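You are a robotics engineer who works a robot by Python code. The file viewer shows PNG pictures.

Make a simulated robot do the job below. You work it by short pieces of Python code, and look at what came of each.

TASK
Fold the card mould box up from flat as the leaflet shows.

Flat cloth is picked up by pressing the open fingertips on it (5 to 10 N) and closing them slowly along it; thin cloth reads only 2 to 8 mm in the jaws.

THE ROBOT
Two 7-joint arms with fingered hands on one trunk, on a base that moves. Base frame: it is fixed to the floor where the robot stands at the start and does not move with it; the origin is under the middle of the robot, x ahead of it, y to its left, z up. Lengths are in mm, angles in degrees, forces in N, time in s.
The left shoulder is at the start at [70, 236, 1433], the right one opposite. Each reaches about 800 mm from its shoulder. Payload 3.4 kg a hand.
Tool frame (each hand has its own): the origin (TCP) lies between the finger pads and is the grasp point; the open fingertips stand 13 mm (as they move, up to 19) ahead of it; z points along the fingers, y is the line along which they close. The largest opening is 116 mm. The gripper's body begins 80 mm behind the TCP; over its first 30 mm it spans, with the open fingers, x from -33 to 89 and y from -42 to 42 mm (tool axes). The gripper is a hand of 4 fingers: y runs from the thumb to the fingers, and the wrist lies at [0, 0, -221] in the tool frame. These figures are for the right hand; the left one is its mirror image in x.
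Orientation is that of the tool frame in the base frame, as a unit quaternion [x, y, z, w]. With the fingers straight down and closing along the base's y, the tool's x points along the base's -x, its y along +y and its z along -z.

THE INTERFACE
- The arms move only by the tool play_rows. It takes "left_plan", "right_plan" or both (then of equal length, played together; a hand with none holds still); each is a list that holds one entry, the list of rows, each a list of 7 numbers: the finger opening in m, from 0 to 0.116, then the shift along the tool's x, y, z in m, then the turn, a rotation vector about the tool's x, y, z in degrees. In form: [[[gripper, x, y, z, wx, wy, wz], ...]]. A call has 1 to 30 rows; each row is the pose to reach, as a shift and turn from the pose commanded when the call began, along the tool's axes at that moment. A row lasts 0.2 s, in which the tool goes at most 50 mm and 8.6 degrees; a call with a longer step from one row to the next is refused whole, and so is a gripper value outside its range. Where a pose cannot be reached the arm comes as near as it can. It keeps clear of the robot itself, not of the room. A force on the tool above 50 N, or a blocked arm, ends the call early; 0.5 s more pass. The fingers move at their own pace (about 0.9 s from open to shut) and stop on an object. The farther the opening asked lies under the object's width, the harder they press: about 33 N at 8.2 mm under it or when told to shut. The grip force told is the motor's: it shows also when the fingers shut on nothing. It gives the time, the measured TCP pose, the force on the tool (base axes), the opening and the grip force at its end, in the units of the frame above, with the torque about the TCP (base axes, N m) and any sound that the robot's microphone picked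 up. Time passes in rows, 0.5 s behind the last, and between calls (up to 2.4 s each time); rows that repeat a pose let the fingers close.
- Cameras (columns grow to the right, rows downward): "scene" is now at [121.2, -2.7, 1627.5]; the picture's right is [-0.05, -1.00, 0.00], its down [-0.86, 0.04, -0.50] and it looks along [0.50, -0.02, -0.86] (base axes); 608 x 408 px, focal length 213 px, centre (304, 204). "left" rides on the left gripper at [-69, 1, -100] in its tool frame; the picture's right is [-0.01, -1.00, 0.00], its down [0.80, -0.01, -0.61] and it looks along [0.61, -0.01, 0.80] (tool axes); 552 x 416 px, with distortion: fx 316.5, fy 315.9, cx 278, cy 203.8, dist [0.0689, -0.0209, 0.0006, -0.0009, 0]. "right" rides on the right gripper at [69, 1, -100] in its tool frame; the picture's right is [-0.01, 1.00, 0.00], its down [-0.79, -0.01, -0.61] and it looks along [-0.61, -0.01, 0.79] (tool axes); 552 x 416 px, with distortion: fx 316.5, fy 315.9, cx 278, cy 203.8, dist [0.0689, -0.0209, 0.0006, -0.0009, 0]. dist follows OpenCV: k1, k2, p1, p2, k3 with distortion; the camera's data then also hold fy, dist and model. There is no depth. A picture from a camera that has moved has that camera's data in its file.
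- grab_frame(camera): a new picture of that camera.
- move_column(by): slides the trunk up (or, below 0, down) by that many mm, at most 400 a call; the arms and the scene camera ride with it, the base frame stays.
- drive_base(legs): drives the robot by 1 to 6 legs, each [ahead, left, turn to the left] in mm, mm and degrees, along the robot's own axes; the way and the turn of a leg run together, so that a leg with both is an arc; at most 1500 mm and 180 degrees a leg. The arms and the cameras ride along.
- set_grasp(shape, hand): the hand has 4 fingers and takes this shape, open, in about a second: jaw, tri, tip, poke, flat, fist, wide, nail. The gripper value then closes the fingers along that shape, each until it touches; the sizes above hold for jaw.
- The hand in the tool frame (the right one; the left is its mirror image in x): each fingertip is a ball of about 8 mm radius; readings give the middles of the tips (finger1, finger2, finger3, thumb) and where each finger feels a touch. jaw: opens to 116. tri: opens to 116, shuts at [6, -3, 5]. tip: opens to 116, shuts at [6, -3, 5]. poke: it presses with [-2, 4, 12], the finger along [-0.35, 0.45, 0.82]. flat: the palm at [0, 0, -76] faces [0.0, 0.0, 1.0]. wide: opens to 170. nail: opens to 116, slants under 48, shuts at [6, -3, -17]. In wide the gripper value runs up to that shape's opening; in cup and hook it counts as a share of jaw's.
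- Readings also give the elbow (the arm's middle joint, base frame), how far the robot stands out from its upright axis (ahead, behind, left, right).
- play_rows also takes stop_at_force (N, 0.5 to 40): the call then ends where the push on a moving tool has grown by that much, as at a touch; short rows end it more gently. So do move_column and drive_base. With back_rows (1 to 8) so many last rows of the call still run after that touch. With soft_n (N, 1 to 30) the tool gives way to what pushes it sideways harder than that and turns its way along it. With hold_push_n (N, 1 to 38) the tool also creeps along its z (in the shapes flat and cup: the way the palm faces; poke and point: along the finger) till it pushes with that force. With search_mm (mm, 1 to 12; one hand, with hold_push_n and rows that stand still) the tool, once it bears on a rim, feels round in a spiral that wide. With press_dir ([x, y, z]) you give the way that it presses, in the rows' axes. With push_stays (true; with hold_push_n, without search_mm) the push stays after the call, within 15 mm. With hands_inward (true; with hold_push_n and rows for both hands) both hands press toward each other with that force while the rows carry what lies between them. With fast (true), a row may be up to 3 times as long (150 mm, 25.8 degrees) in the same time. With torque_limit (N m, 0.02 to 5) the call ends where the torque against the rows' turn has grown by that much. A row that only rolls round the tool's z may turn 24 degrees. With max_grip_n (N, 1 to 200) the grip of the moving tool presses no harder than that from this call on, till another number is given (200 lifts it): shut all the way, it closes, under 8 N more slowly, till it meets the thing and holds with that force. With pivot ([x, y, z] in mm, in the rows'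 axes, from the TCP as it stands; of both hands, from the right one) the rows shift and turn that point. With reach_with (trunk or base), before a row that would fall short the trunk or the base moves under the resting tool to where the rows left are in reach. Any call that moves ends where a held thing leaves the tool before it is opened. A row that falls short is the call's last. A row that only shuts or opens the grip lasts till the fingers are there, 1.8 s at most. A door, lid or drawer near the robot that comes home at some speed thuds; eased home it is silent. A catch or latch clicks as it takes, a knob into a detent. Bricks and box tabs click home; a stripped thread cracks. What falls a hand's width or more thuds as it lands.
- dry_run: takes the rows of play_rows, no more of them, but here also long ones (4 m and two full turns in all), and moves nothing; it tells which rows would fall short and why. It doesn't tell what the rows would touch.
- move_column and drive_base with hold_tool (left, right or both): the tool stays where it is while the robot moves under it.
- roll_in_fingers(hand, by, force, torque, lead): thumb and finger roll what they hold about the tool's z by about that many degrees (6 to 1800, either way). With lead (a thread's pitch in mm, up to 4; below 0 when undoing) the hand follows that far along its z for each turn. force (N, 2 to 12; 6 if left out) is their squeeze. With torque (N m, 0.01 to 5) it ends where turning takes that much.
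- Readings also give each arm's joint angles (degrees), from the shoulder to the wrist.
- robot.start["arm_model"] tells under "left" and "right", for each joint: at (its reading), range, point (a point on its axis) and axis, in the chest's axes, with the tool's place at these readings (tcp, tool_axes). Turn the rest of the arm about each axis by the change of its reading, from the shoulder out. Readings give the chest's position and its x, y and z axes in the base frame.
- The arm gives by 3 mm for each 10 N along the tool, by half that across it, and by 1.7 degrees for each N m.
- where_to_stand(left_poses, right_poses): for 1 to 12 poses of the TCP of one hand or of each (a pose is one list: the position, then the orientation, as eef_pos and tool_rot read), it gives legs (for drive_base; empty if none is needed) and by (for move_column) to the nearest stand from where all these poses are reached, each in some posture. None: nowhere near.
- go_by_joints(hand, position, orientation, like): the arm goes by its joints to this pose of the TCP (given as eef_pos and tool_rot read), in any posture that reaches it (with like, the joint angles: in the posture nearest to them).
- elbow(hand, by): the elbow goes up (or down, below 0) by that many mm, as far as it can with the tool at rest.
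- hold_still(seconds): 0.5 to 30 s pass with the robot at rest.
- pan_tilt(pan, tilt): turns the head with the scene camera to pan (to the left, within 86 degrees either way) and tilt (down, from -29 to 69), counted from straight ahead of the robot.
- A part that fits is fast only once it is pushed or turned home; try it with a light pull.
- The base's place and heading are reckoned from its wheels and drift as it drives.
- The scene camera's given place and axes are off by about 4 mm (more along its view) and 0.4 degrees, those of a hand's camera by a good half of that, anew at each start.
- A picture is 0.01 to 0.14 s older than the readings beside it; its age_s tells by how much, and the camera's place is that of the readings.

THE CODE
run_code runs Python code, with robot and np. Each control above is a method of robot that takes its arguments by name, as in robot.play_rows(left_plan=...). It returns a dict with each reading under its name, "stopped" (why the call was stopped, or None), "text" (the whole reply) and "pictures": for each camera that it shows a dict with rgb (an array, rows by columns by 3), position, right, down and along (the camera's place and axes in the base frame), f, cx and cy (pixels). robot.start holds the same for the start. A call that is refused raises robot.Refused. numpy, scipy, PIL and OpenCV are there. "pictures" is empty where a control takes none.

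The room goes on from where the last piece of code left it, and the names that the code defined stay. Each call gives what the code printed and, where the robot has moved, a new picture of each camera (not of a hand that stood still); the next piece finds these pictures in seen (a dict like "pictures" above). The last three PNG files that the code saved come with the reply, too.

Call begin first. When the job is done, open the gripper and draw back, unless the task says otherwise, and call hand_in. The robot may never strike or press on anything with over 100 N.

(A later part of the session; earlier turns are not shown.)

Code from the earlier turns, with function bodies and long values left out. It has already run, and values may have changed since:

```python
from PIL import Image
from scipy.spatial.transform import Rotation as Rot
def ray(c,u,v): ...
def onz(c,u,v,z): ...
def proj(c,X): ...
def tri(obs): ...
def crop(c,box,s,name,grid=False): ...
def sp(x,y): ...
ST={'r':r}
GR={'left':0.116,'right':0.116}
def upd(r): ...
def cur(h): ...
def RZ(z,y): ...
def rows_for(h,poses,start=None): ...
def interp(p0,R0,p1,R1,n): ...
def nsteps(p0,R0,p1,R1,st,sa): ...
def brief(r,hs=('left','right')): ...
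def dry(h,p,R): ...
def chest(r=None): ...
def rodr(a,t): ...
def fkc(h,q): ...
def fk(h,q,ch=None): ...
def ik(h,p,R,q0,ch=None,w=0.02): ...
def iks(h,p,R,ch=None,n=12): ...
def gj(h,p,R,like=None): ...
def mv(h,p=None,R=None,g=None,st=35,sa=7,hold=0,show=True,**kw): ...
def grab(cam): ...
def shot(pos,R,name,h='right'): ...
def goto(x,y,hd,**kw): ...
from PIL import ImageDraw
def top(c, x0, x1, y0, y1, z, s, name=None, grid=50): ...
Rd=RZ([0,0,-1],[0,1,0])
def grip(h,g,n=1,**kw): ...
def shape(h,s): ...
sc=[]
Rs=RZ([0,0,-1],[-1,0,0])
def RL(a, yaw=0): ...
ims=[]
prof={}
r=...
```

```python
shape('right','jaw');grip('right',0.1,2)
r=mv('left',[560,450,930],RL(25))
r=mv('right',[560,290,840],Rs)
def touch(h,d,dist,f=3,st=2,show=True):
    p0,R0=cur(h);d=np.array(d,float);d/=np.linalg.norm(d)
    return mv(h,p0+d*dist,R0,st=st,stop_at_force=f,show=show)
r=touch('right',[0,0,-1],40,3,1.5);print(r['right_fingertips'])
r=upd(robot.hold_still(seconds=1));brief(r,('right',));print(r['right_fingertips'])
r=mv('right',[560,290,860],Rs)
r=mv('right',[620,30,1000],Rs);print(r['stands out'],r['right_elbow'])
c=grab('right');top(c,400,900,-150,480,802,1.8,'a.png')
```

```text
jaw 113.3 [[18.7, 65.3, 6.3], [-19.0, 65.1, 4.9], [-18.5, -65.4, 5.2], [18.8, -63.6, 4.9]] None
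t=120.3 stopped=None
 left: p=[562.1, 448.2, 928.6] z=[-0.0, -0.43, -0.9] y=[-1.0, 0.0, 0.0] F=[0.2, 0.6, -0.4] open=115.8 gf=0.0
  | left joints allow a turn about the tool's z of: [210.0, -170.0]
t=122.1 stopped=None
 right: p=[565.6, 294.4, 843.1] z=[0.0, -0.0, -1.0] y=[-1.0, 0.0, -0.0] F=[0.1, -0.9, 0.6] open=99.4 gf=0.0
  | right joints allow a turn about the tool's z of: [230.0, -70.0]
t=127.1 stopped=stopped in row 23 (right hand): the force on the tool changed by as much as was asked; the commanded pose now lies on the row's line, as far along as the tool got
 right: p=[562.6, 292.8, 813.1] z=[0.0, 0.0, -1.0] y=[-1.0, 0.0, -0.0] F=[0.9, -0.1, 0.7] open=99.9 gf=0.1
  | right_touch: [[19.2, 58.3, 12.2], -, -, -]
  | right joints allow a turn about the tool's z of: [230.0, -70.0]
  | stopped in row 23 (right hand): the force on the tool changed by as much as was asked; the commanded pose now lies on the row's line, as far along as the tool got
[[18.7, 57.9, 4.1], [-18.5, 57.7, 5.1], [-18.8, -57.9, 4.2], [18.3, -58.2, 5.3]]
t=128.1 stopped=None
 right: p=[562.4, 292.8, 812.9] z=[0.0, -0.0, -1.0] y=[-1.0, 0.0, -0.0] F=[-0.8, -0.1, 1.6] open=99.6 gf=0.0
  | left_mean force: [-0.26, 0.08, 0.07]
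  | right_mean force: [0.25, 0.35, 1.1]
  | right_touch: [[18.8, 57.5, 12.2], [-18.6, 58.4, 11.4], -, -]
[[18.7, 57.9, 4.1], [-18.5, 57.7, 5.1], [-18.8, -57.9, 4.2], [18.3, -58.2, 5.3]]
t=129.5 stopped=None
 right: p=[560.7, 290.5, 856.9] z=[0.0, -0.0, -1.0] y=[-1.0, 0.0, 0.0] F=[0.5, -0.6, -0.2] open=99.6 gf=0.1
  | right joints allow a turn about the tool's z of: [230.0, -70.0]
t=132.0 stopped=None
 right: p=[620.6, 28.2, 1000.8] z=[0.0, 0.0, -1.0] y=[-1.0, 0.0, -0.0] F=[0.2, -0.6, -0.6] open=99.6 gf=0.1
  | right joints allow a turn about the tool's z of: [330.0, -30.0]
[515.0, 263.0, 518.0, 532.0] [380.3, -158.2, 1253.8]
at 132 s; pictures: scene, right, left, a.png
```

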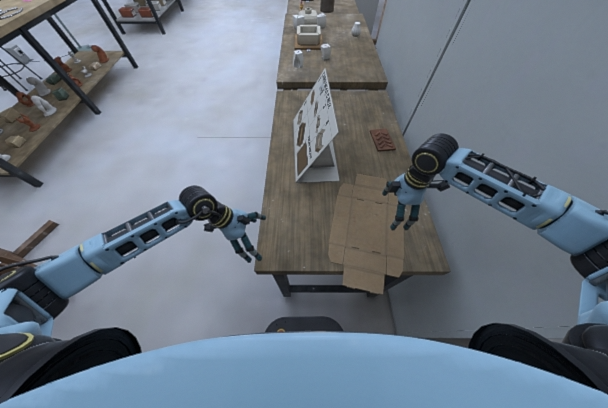

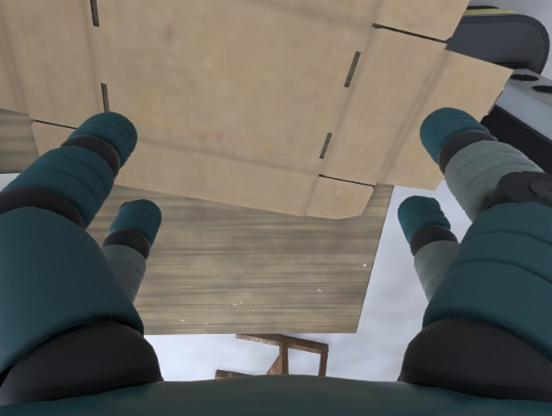

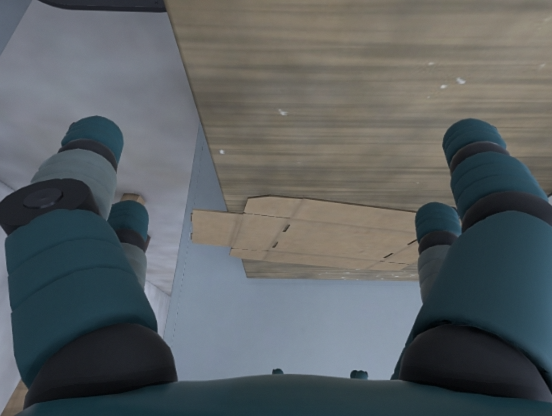

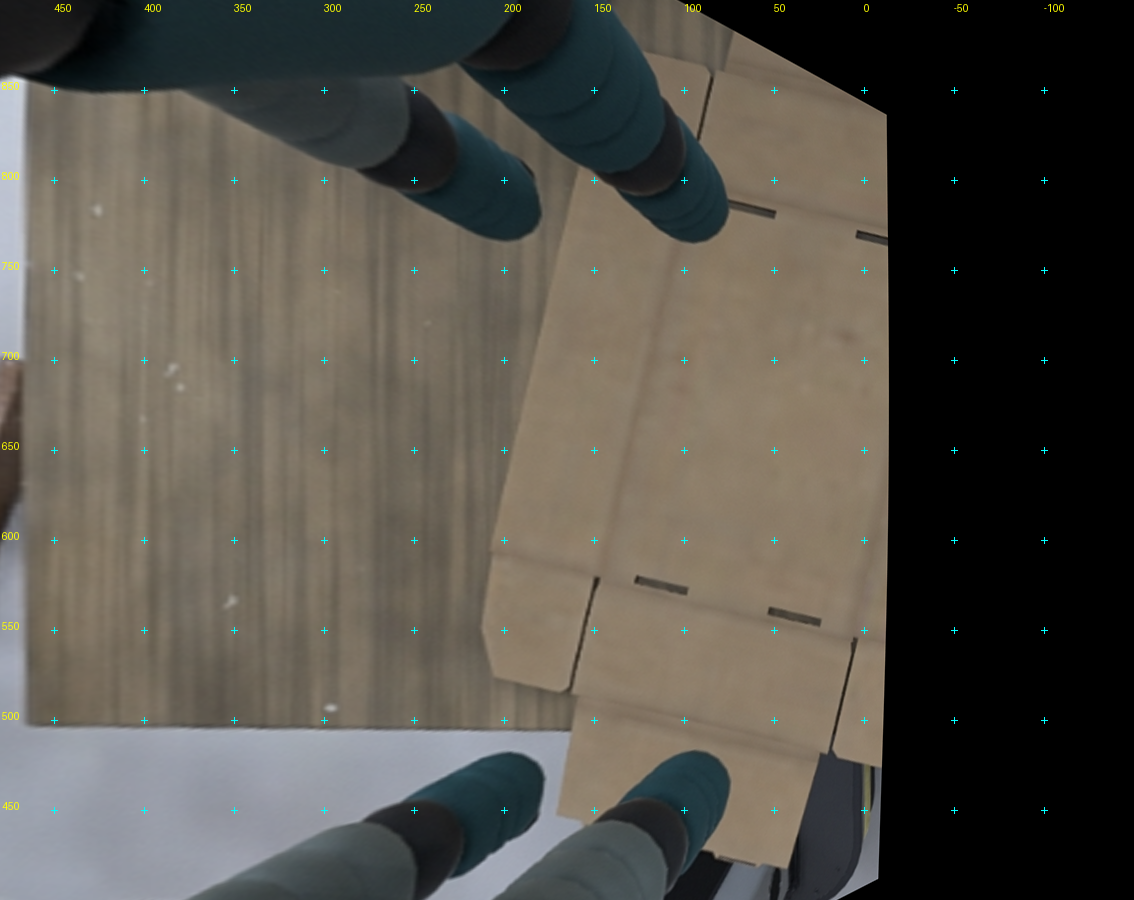

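```python
ZT=800.5
def settle(t=0.5): return upd(robot.hold_still(seconds=t))
def yawR(a): return Rot.from_euler('z',a,degrees=True)
_mv=mv
def mv(h,p=None,R=None,g=None,**kw):
    settle(); return _mv(h,p,R,g,**kw)
R1=yawR(-13.3)*Rs
r=mv('right',[670,51,835],R1,g=0.11);print(r['stands out'])
r=touch('right',[0,0,-1],30,3,1.5)
settle();brief(ST['r'],('right',))
p,R=cur('right')
r=_mv('right',p+[-30,10,0],R,st=6,hold_push_n=8)
```

```text
t=134.1 stopped=None
 right: p=[670.3, 51.2, 832.9] z=[-0.0, 0.0, -1.0] y=[-0.97, 0.23, 0.0] F=[-0.3, -0.4, 0.6] open=109.4 gf=0.1
  | right joints allow a turn about the tool's z of: [350.0, -40.0]
[571.0, 263.0, 519.0, 447.0]
t=138.3 stopped=stopped in row 16 (right hand): the force on the tool changed by as much as was asked; the commanded pose now lies on the row's line, as far along as the tool got
 right: p=[667.2, 52.1, 815.0] z=[-0.0, 0.0, -1.0] y=[-0.97, 0.22, 0.0] F=[0.3, -0.9, 0.6] open=109.4 gf=0.0
  | right_touch: [-, -, -, [18.8, -63.1, 11.8]]
  | right joints allow a turn about the tool's z of: [350.0, -40.0]
  | stopped in row 16 (right hand): the force on the tool changed by as much as was asked; the commanded pose now lies on the row's line, as far along as the tool got
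t=138.9 stopped=None
 right: p=[667.1, 52.1, 814.9] z=[-0.0, 0.0, -1.0] y=[-0.97, 0.22, 0.0] F=[-0.4, -0.7, 2.1] open=109.4 gf=0.3
  | left_mean force: [0.22, 0.4, -0.08]
  | right_mean force: [-0.34, -0.16, 0.72]
  | right_touch: [[19.0, 62.7, 12.3], -, -, [19.2, -62.4, 12.3]]
t=140.8 stopped=None
 right: p=[639.1, 62.1, 813.6] z=[-0.0, 0.0, -1.0] y=[-0.98, 0.22, 0.0] F=[2.7, -0.4, 7.2] open=109.8 gf=0.1
  | right_touch: [[18.9, 63.1, 10.1], [-19.0, 63.7, 10.7], [-19.3, -62.9, 11.2], [17.4, -62.8, 10.9]]
  | right joints allow a turn about the tool's z of: [350.0, -40.0]
at 141 s; pictures: scene, right
```

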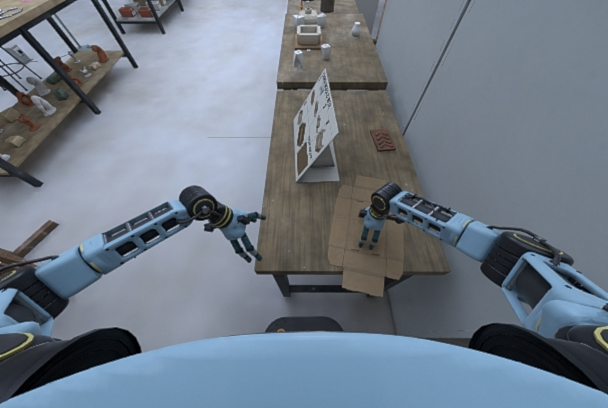

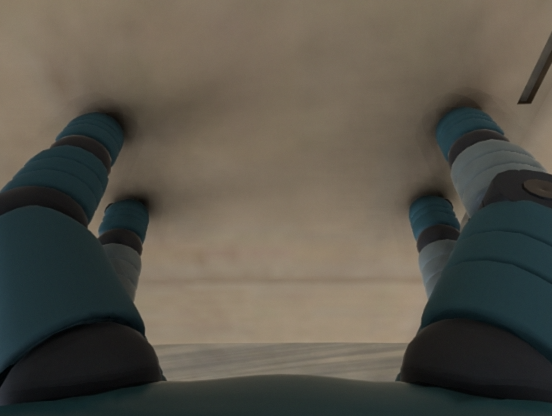

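```python
# blank model: local u (long axis), v (across), z up; hinge plane at card mid height
DL=113.0;DW=73.5;HW=60.5;HE=63.5;STR=7.0;HI=61.0;EAR=65.5;ZC=801.7
def panels(A):
    # A: dict of angles: w+ w- (long walls at v=+-), e++ .. (ear: sign u, sign v), n+ n- (end walls), s+ s- (strip), i+ i- (inner)
    g=lambda k:np.radians(A.get(k,0));out={}
    out['base']=np.array([[DL,DW,0],[-DL,DW,0],[-DL,-DW,0],[DL,-DW,0]])
    sg={1:'+',-1:'-'}
    for sv in (1,-1):
        t=g('w'+sg[sv]);d=np.array([0,sv*np.cos(t),np.sin(t)]);n=np.array([0,-sv*np.sin(t),np.cos(t)]);o=np.array([0,sv*DW,0.]);U=np.array([1.,0,0]);l=DL-1.5
        out['w'+sg[sv]]=np.array([o+l*U,o+l*U+HW*d,o-l*U+HW*d,o-l*U])
        for su in (1,-1):
            e=g('e'+sg[su]+sg[sv]);a=su*U*np.cos(e)+n*np.sin(e);oo=o+su*l*U
            out['e'+sg[su]+sg[sv]]=np.array([oo+x*a+y*d for x,y in ((0,1),(EAR-4,1),(EAR,5),(EAR,43),(40,HW-1),(0,HW-1))])
    for su in (1,-1):
        o=np.array([su*DL,0,0.]);V=np.array([0,1.,0]);t=0
        for k,L,w0,w1 in (('n',HE,72.5,72.5),('s',STR,69,69),('i',HI,69,66)):
            t+=g(k+sg[su]);d=np.array([su*np.cos(t),0,np.sin(t)])
            out[k+sg[su]]=np.array([o+w0*V,o+L*d+w1*V,o+L*d-w1*V,o-w0*V]);o=o+L*d
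        for sv in (1,-1):
            out['slot'+sg[su]+sg[sv]]=np.array([[su*(DL-6.3)+a,sv*37.3+b,1] for a,b in ((2.2,15),(-2.2,15),(-2.2,-15),(2.2,-15))])
    return out
def L2W(B,X):
    return yawR(B[2]).apply(np.array(X,float))+[B[0],B[1],ZC]
def W2L(B,X):
    return yawR(-B[2]).apply(np.array(X,float)-[B[0],B[1],ZC])
def overlay(c,B,A,name=None,s=2.2,box=None,flip=False,draw=True):
    H,W=c['rgb'].shape[:2];box=box or (0,0,W,H)
    im=Image.fromarray(c['rgb']).crop(box);im=im.resize((int(im.width*s),int(im.height*s)),Image.BICUBIC);d=ImageDraw.Draw(im)
    if draw:
      for k,P_ in panels(A).items():
        P_=L2W(B,P_)
        for i in range(len(P_)):
            X=P_[i]+np.linspace(0,1,13)[:,None]*(P_[(i+1)%len(P_)]-P_[i])
            Q=(X-c['position']);dep=Q@c['along'];ok=(dep>10)&(np.hypot(Q@c['right'],Q@c['down'])<1.8*dep)
            uv=(proj(c,X)+0.5-box[:2])*s
            for j in range(12):
                if ok[j] and ok[j+1] and j%2==0 or (ok[j] and ok[j+1] and j==11): d.line([tuple(uv[j]),tuple(uv[j+1])],fill=(0,255,0))
    if flip: im=im.rotate(180)
    if name: im.save(name)
    return im
B=[642,61,-13.3];A={}
overlay(seen['right'],B,A,'a.png');overlay(seen['scene'],B,A,'b.png',s=6,box=(290,160,460,310))
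```

```text
at 141 s; pictures: a.png, b.png
```

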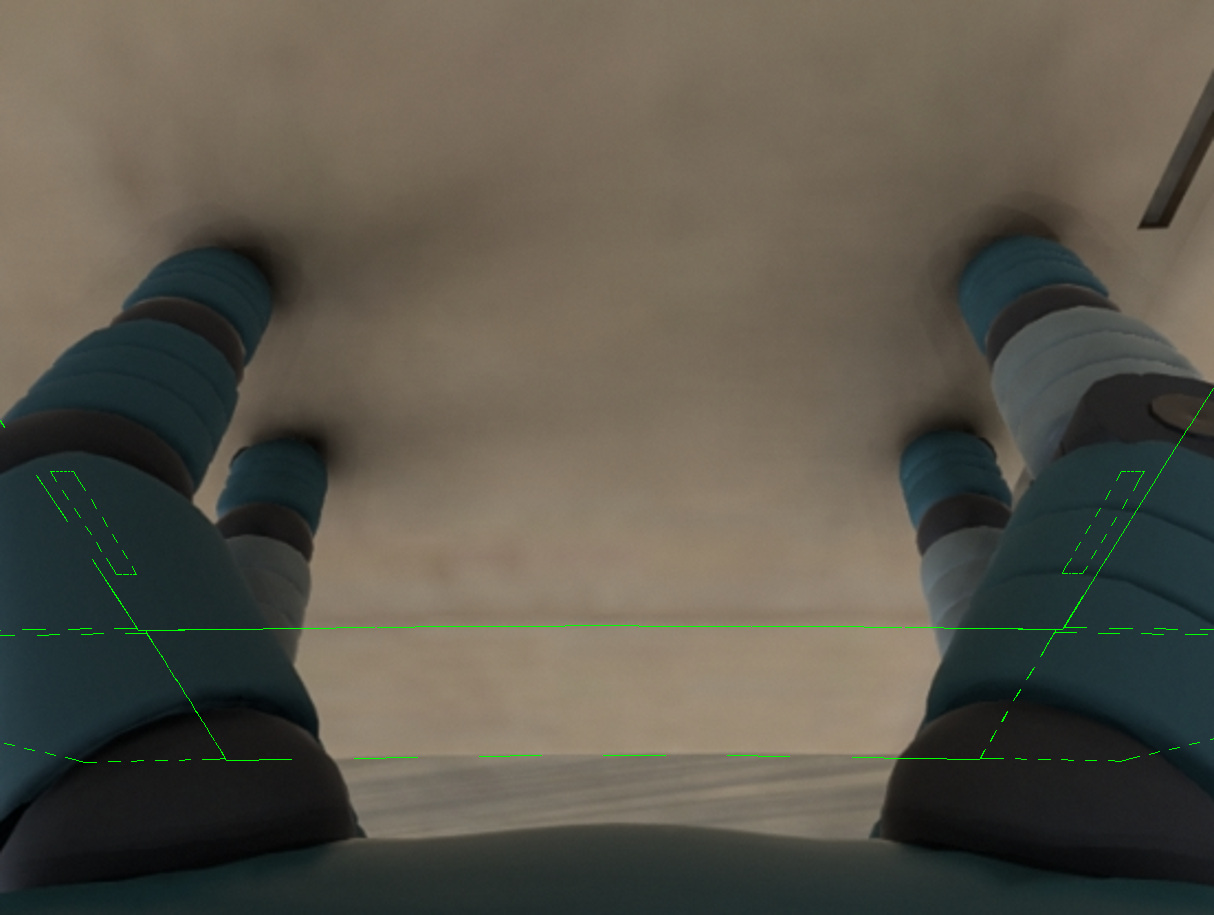

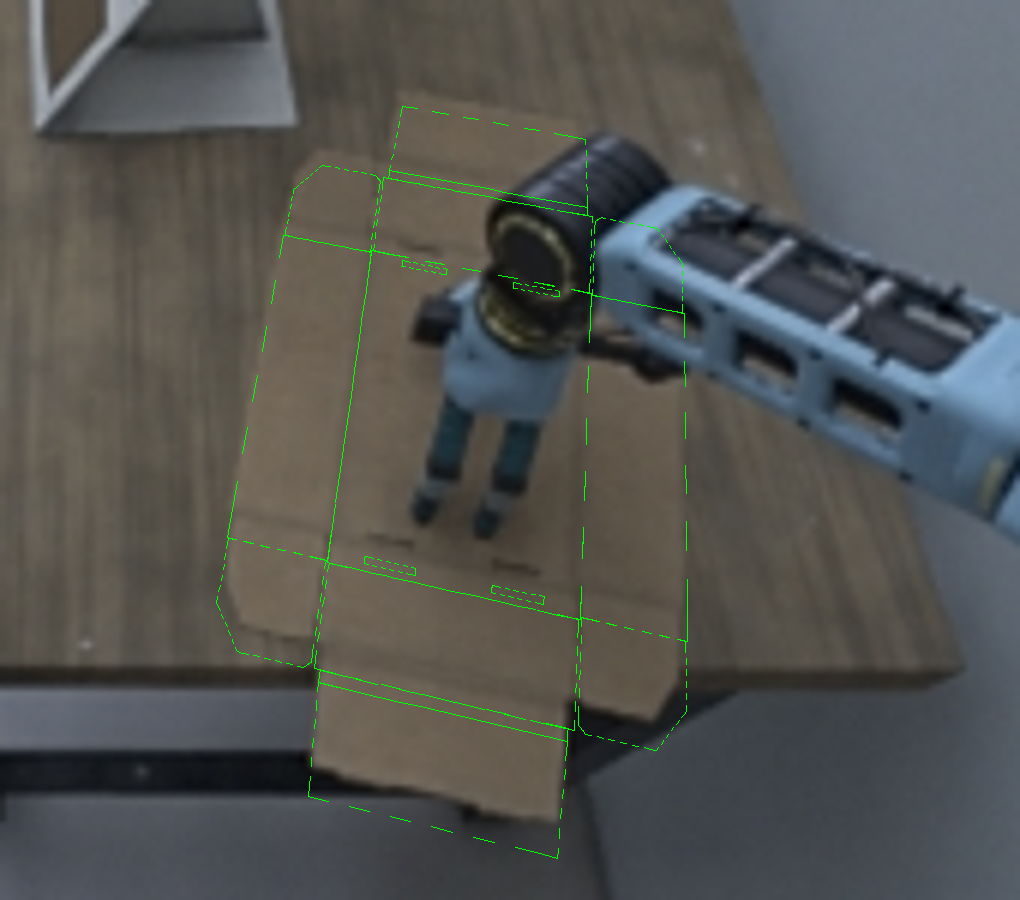

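```python
c=seen['right'];print(W2L(B,onz(c,1155/2.2-.5,227/2.2-.5,802.7)))
p,R=cur('right')
r=_mv('right',p,R,hold=3,hold_push_n=10)
p,R=cur('right')
r=_mv('right',p+[-30,10,0],R,st=6,hold_push_n=10)
c=grab('right');print(cur('right')[0])
crop(c,(0,0,552,416),2.2,'a.png',50)
```

```text
[-87.8 -27.3   1. ]
t=141.7 stopped=None
 right: p=[638.9, 62.2, 813.6] z=[-0.0, 0.0, -1.0] y=[-0.98, 0.22, 0.0] F=[3.0, -1.8, 8.4] open=110.2 gf=0.1
  | left_mean force: [0.11, -0.03, -0.27]
  | right_mean force: [2.87, -1.03, 8.75]
  | right_touch: [[19.5, 63.7, 11.0], [-19.0, 62.7, 11.1], [-19.0, -63.9, 11.4], [19.2, -62.8, 10.8]]
  | right joints allow a turn about the tool's z of: [350.0, -40.0]
t=143.6 stopped=None
 right: p=[609.5, 73.0, 814.3] z=[0.0, 0.0, -1.0] y=[-0.97, 0.22, -0.0] F=[3.5, -1.1, 10.1] open=110.3 gf=0.0
  | right_touch: [[19.1, 63.1, 10.6], [-18.8, 63.0, 11.3], [-19.1, -64.3, 10.1], [18.9, -62.3, 11.0]]
  | right joints allow a turn about the tool's z of: [340.0, -50.0]
[609.5  73.  814.3]
at 144 s; pictures: scene, right, a.png
```

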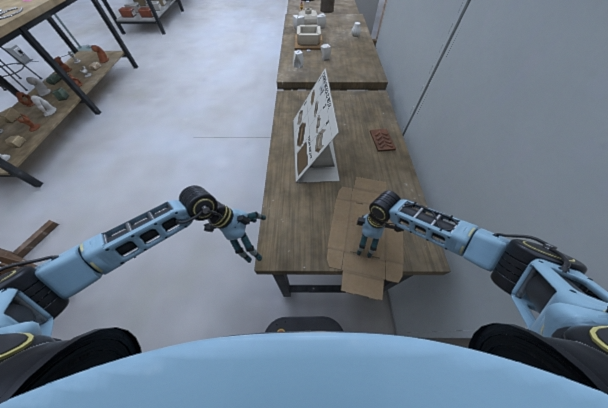

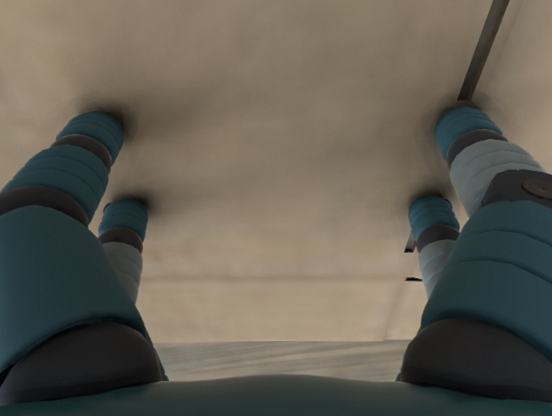

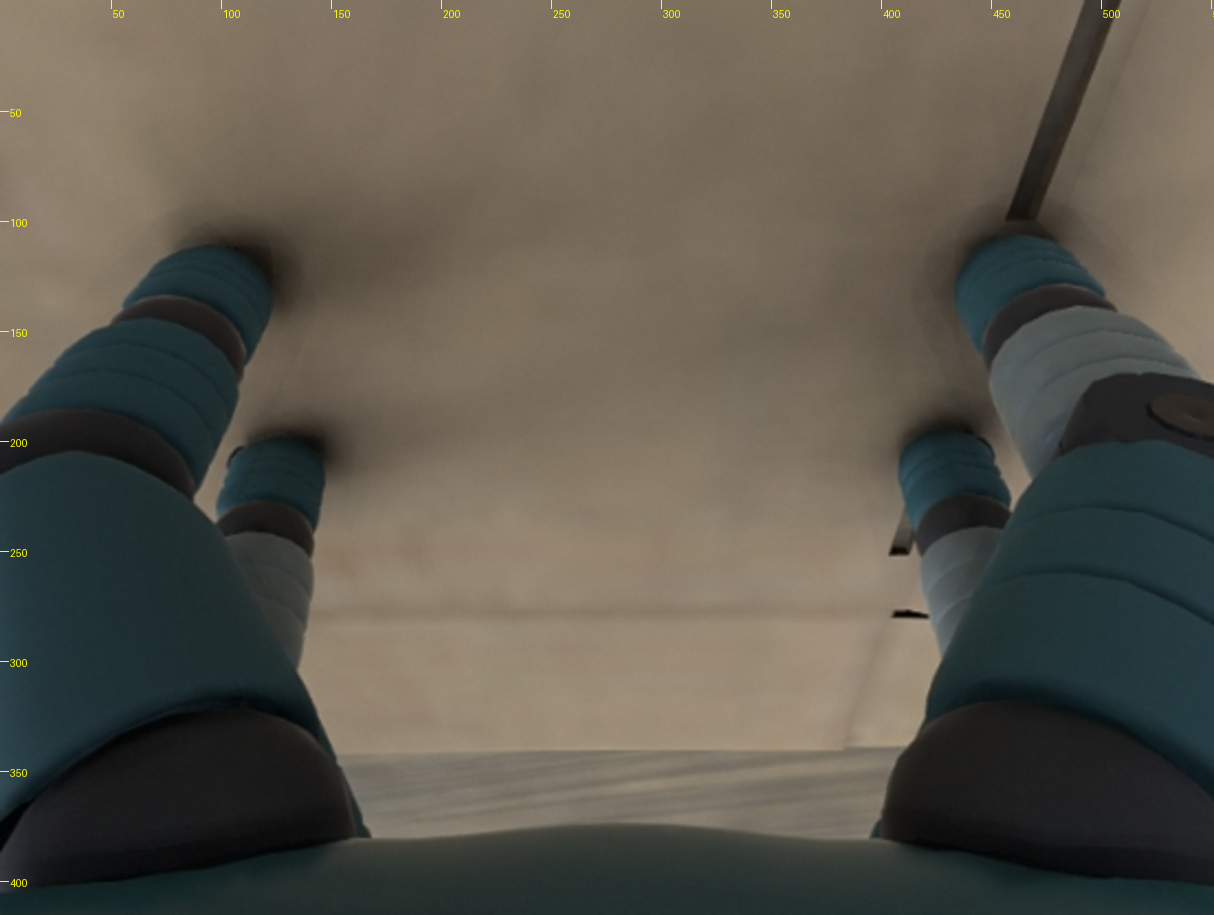

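```python
p,R=cur('right')
r=_mv('right',p+[0,0,40],R,st=10)
r=mv('right',[520,100,940],Rd)
r=upd(robot.drive_base(legs=[[-60,0,0]]));print(r['stopped'],r['robot x, y, heading'])
settle();c=grab('right');top(c,380,900,-150,480,802.7,1.9,'a.png')
```

```text
t=145.0 stopped=None
 right: p=[607.6, 72.1, 850.4] z=[-0.0, 0.01, -1.0] y=[-0.97, 0.22, 0.0] F=[0.9, 0.3, -0.5] open=109.9 gf=0.0
  | right joints allow a turn about the tool's z of: [340.0, -50.0]
t=148.5 stopped=None
 right: p=[519.6, 100.8, 938.6] z=[0.0, -0.0, -1.0] y=[-0.0, 1.0, -0.0] F=[0.1, 0.2, 1.1] open=109.9 gf=0.0
  | right joints allow a turn about the tool's z of: [260.0, -150.0]
None [118.3, 300.9, -0.2]
at 151 s; pictures: scene, right, left, a.png
```

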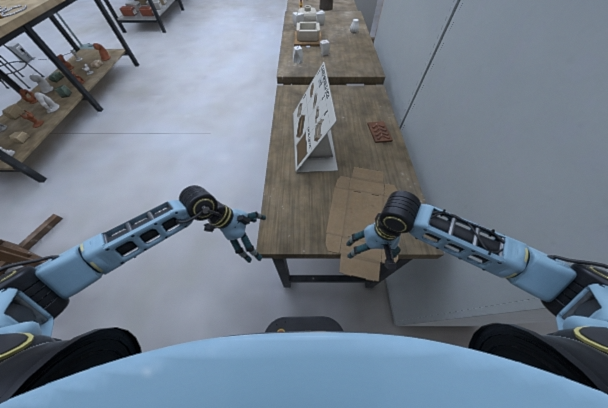

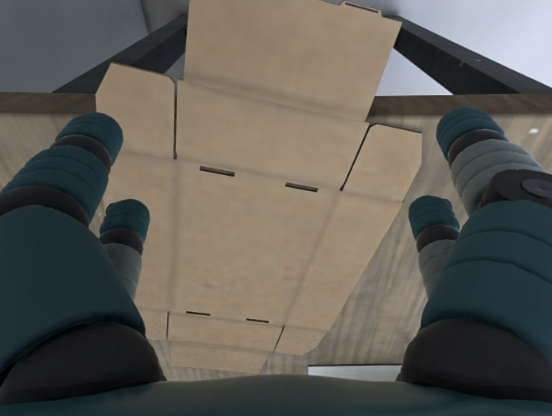

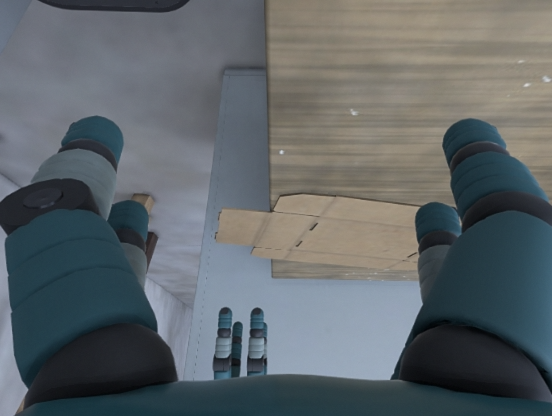

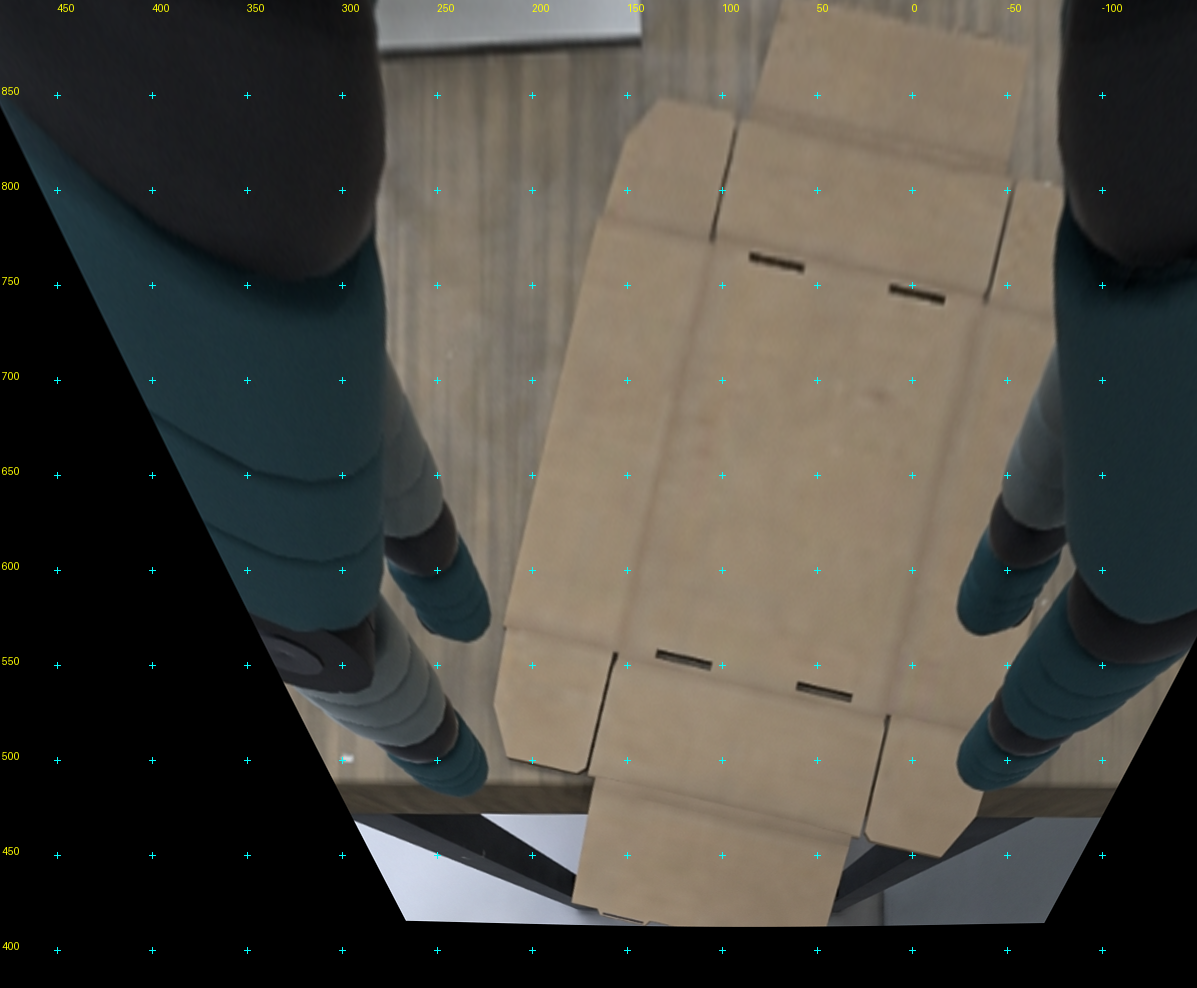

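```python
B=[649.1,58.8,-13.0]
r=shape('right','wide')
r=grip('right',0.15,2);print(r['right_opening'],r['right_fingertips'])
R1=yawR(B[2])*Rd
pg=L2W(B,[-217,0,0]);print(pg)
r=mv('right',[pg[0],pg[1],830],R1);settle()
c=grab('right');overlay(c,B,{},'a.png',flip=True)
```

```text
wide 168.6 [[19.3, 91.9, -13.6], [-18.6, 92.8, -12.2], [-18.2, -91.9, -11.8], [19.1, -93.8, -12.2]] None
152.8 [[19.2, 82.9, -6.4], [-19.1, 83.9, -5.1], [-19.4, -82.6, -6.0], [19.3, -83.6, -6.3]]
[437.7 107.6 801.7]
t=155.4 stopped=None
 right: p=[438.4, 107.2, 829.1] z=[-0.0, -0.0, -1.0] y=[0.22, 0.97, -0.0] F=[-0.2, -0.6, -0.8] open=152.8 gf=0.0
  | right joints allow a turn about the tool's z of: [250.0, -170.0]
at 156 s; pictures: scene, right, a.png
```

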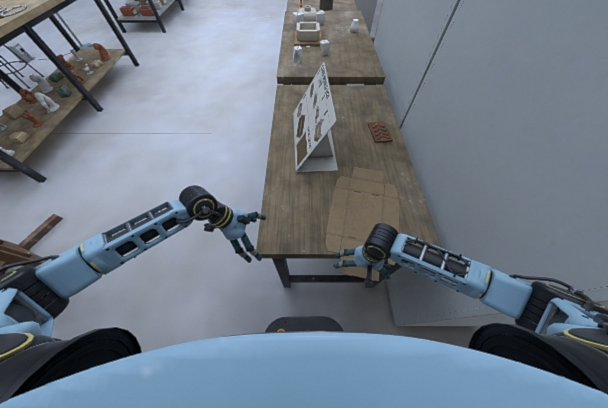

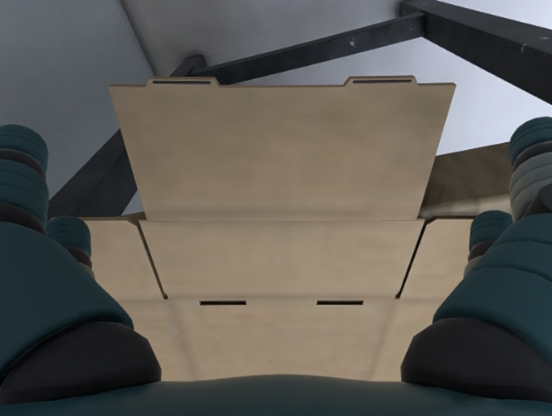

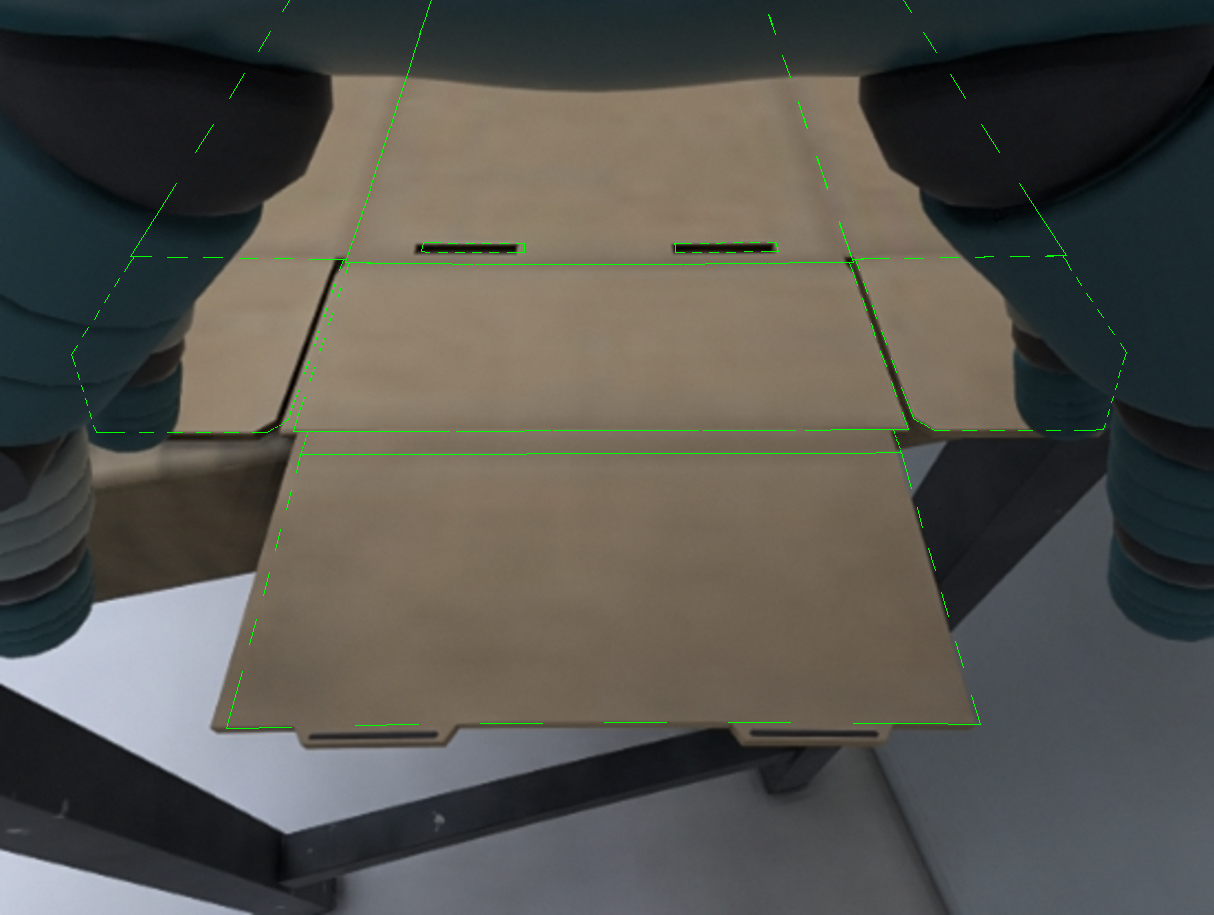

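```python
pg=L2W(B,[-217,1.2,0])
r=mv('right',[pg[0],pg[1],795.5],R1,st=4,stop_at_force=3)
r=grip('right',0.12,2,max_grip_n=6);brief(r,('right',));print(r['right_fingertips'])
```

```text
t=158.7 stopped=None
 right: p=[436.7, 110.1, 795.7] z=[0.0, 0.0, -1.0] y=[0.22, 0.97, 0.0] F=[0.7, 0.7, -0.6] open=152.8 gf=0.0
  | right joints allow a turn about the tool's z of: [250.0, -190.0]
t=160.0 stopped=None
 right: p=[436.4, 108.8, 796.5] z=[0.0, 0.0, -1.0] y=[0.22, 0.97, 0.0] F=[-0.2, -0.5, 0.8] open=132.8 gf=6.0
  | left_mean force: [-0.36, 0.14, -0.09]
  | right_mean force: [0.02, 0.11, 1.03]
  | right_touch: [[17.3, 68.1, -3.9], [-19.0, 68.9, -5.3], [-19.2, -67.3, -5.7], [18.5, -64.9, -4.0]]
  | right joints allow a turn about the tool's z of: [250.0, -190.0]
[[18.8, 74.8, -1.0], [-18.6, 75.6, -1.8], [-18.3, -74.4, -0.6], [19.0, -72.6, 1.0]]
at 160 s; pictures: scene, right
```

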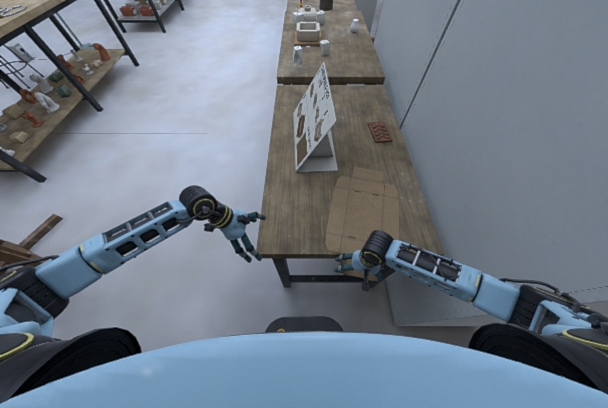

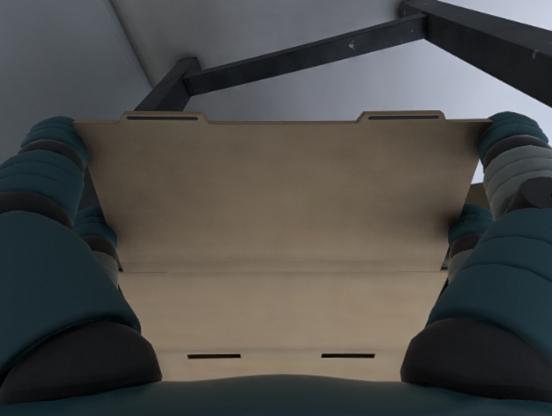

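```python
def path(h,wps,st=10,sa=3,hold=0,show=True,dryrun=False,**kw):
    # wps: list of (p,R[,g])
    if not dryrun and kw.pop('settle',True): settle()
    p0,R0=cur(h);start=(p0,R0);ps=[];g=GR[h]
    for w in wps:
        p,R=np.array(w[0],float),w[1];g1=w[2] if len(w)>2 else g
        n=nsteps(p0,R0,p,R,st,sa)
        ps+=[(a,b,g+(g1-g)*(i+1)/n) for i,(a,b) in enumerate(interp(p0,R0,p,R,n))];p0,R0,g=p,R,g1
    ps+=[ps[-1]]*hold
    if dryrun:
        k=int(np.ceil(len(ps)/29));sub=ps[k-1::k]+[ps[-1]]
        print(robot.dry_run(**{h+'_plan':[rows_for(h,sub,start)]})['text'].split('\n')[0]);return
    for i in range(0,len(ps),30):
        ch=ps[i:i+30]
        r=upd(robot.play_rows(**{h+'_plan':[rows_for(h,ch,start)]},**kw));start=ch[-1][:2];GR[h]=ch[-1][2]
        if r['stopped']: break
    if show: brief(r,(h,))
    return r
settle();p,R=cur('right');lp=W2L(B,p);print(lp)
wps=[(L2W(b,lp),yawR(b[2])*Rd) for b in ([590,65,-13],[555,140,-4],[550,280,0])]
path('right',wps,dryrun=True)
r=path('right',wps,st=10,sa=1.5);B=[550,280,0]
print(r['right_fingertips'])
overlay(grab('scene'),B,{},'b.png',s=6,box=(230,170,400,320))
```

```text
[-218.6    0.8   -5.2]
every row is in reach
t=166.6 stopped=None
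 right: p=[332.9, 283.9, 798.7] z=[-0.0, 0.0, -1.0] y=[0.01, 1.0, -0.0] F=[-0.6, 0.5, 0.8] open=132.8 gf=5.6
  | right_touch: [[18.0, 66.6, -1.0], [-18.4, 68.1, -0.9], [-18.9, -66.2, -0.5], [17.9, -64.8, 0.4]]
  | right joints allow a turn about the tool's z of: [170.0, -210.0]
[[18.7, 73.0, 0.2], [-20.0, 74.9, -0.9], [-18.7, -73.8, -0.5], [19.0, -72.6, 1.0]]
at 167 s; pictures: scene, right, b.png
```

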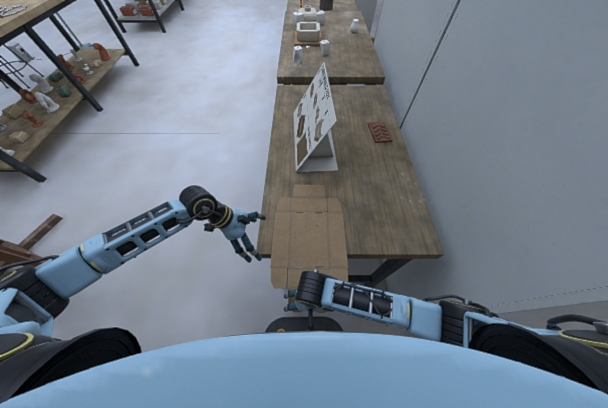

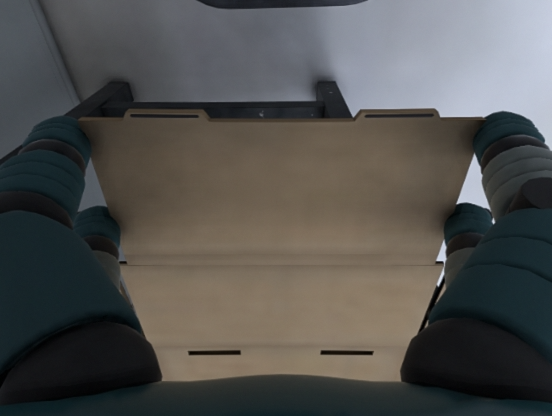

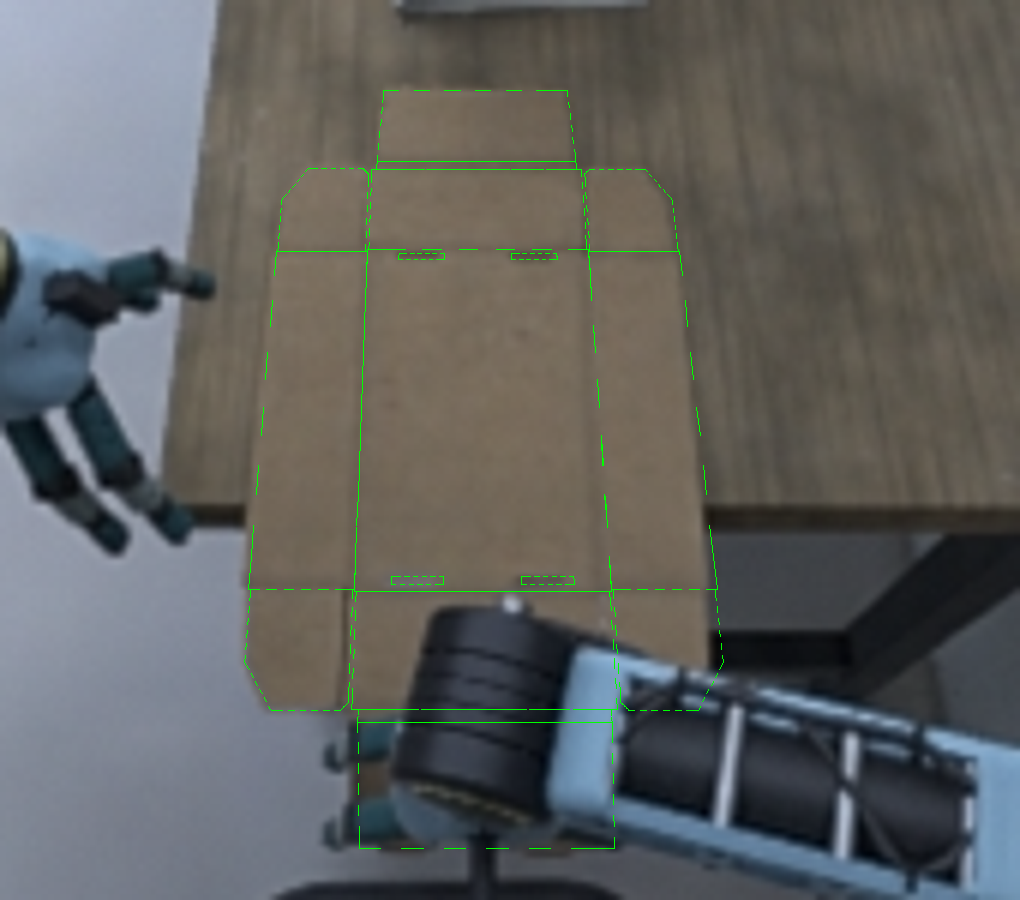

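```python
r=grip('right',0.16,2,max_grip_n=200);p,R=cur('right')
r=mv('right',p+[0,0,50],R,st=10)
r=mv('right',[440,250,930],Rd)
r=shape('right','jaw');settle()
cR=grab('right');top(cR,380,830,100,480,802.7,2.4,'a.png')
RdL=RZ([0,0,-1],[0,-1,0])
def TX(a,R): return Rot.from_euler('x',a,degrees=True)*R   # a>0: fingers point to +y
def TY(a,R): return Rot.from_euler('y',-a,degrees=True)*R  # a>0: fingers point to +x
print(TX(-40,RdL).as_matrix()[:,2],TY(30,Rd).as_matrix()[:,2])
path('left',[([459,480,880],TX(-40,RdL)),([459,430,810],TX(-40,RdL)),([459,320,860],TX(-40,RdL))],dryrun=True)
```

```text
t=170.0 stopped=None
 right: p=[333.5, 285.2, 845.6] z=[-0.0, 0.0, -1.0] y=[0.01, 1.0, 0.0] F=[-0.6, -0.1, 0.3] open=158.2 gf=0.0
  | right joints allow a turn about the tool's z of: [170.0, -220.0]
t=172.1 stopped=None
 right: p=[439.3, 248.3, 932.4] z=[0.0, 0.0, -1.0] y=[0.0, 1.0, 0.0] F=[-0.2, -0.5, -0.2] open=158.2 gf=0.1
  | right joints allow a turn about the tool's z of: [170.0, -170.0]
jaw 115.9 [[19.2, 67.6, 4.8], [-19.3, 67.2, 3.3], [-19.5, -67.1, 3.4], [19.7, -66.7, 3.9]] None
[ 0.  -0.6 -0.8] [ 0.5  0.  -0.9]
every row is in reach
at 173 s; pictures: scene, right, a.png
```

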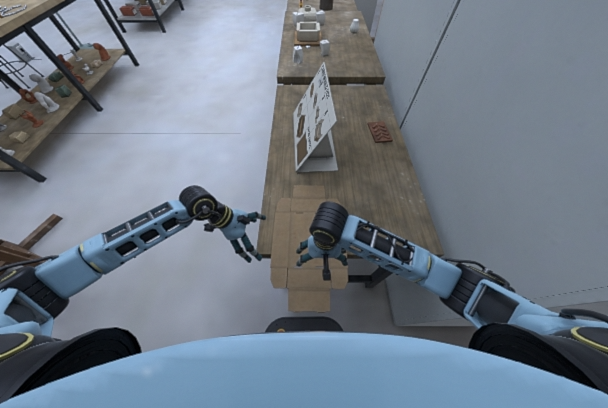

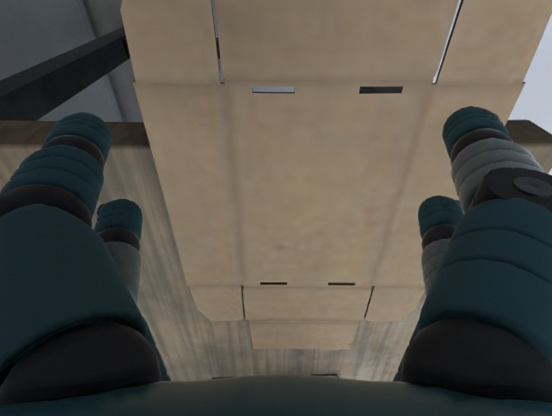

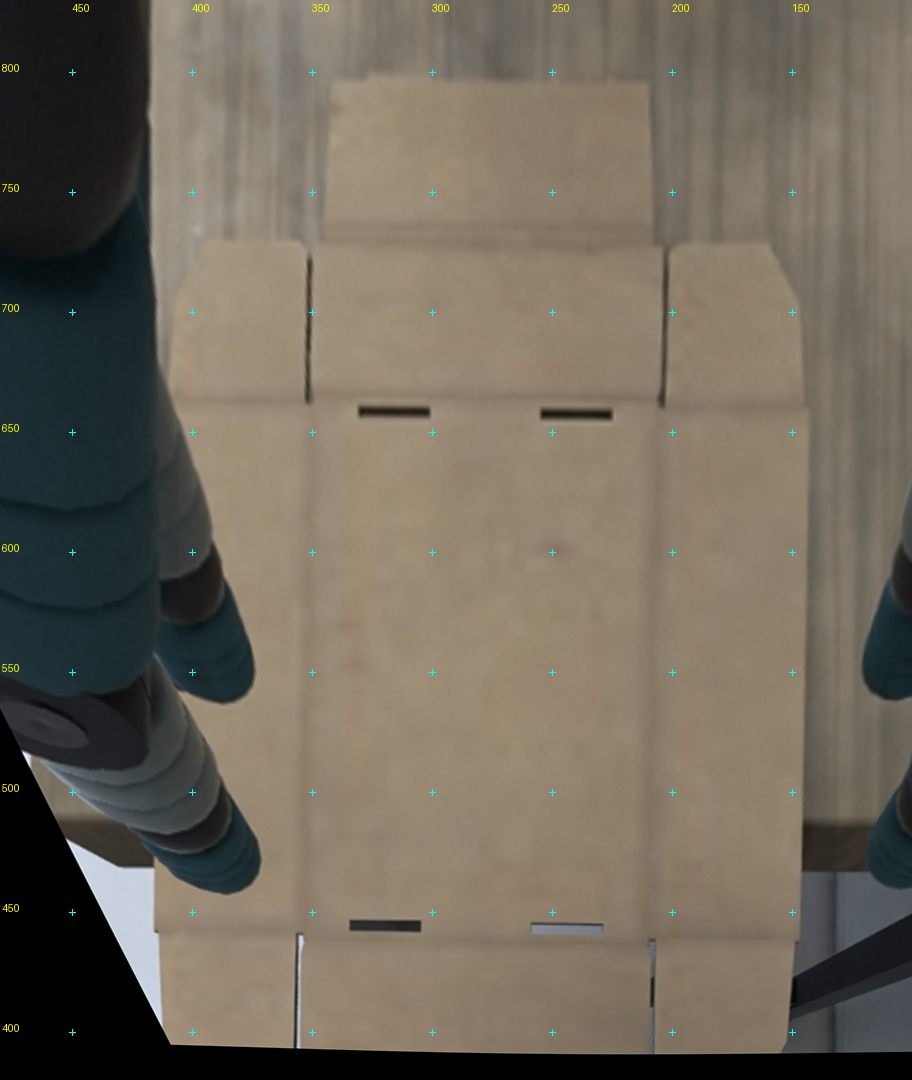

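```python
B=[550.9,279.8,-1.0]
def holddown(h,p,R,g,n=18):
    r=mv(h,[p[0],p[1],max(cur(h)[0][2],880)],R,g=g,show=False)
    r=mv(h,[p[0],p[1],p[2]+10],R,st=20,show=False)
    r=touch(h,[0,0,-1],20,3,1.5,show=False)
    p1,R1=cur(h)
    r=_mv(h,p1,R1,hold=8,hold_push_n=n,push_stays=True,press_dir=[float(x) for x in R1.inv().apply([0,0,-1])]);return r
r=mv('right',[540,260,930],Rs,g=0.08)
r=holddown('right',[592,275,815],Rs,0.08)
RF=yawR(B[2])*TX(-40,RdL)
r=mv('left',[459,490,880],RF,g=0.045);r=settle();print(r['left_fingertips'],r['left_joint angles'],r['right_mean force'])
```

```text
t=177.3 stopped=None
 right: p=[540.1, 260.4, 929.0] z=[0.0, -0.0, -1.0] y=[-1.0, -0.01, -0.0] F=[-0.4, -0.7, 0.3] open=80.7 gf=0.1
  | right joints allow a turn about the tool's z of: [250.0, -60.0]
t=185.8 stopped=None
 right: p=[592.7, 272.9, 815.5] z=[0.0, -0.0, -1.0] y=[-1.0, 0.0, 0.0] F=[-1.0, -3.4, 18.7] open=79.6 gf=0.0
  | left_mean force: [-0.02, -0.19, -0.16]
  | right_mean force: [-1.07, -3.54, 16.63]
  | right_still pressing with: 18
  | right_touch: [[18.2, 53.8, 11.5], [-18.3, 53.0, 12.1], [-18.3, -53.2, 11.9], [18.1, -52.5, 13.2]]
  | right joints allow a turn about the tool's z of: [290.0, -40.0]
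t=190.6 stopped=None
 left: p=[460.7, 490.1, 879.9] z=[-0.01, -0.64, -0.77] y=[-0.01, -0.77, 0.64] F=[-0.2, 0.0, -0.5] open=45.3 gf=0.0
  | right_still pressing with: 18
  | right_touch: [[19.1, 53.2, 12.1], [-17.8, 52.7, 12.7], [-18.1, -52.7, 11.4], [16.9, -52.5, 11.9]]
  | left joints allow a turn about the tool's z of: [270.0, -70.0]
[[-18.9, 30.7, 4.6], [19.8, 29.9, 3.9], [19.8, -31.0, 4.2], [-18.9, -30.2, 4.5]] [8.4, 59.9, -45.8, 100.6, -85.6, 50.6, 98.8] [-2.16, -2.96, 16.76]
at 191 s; pictures: scene, right, left
```

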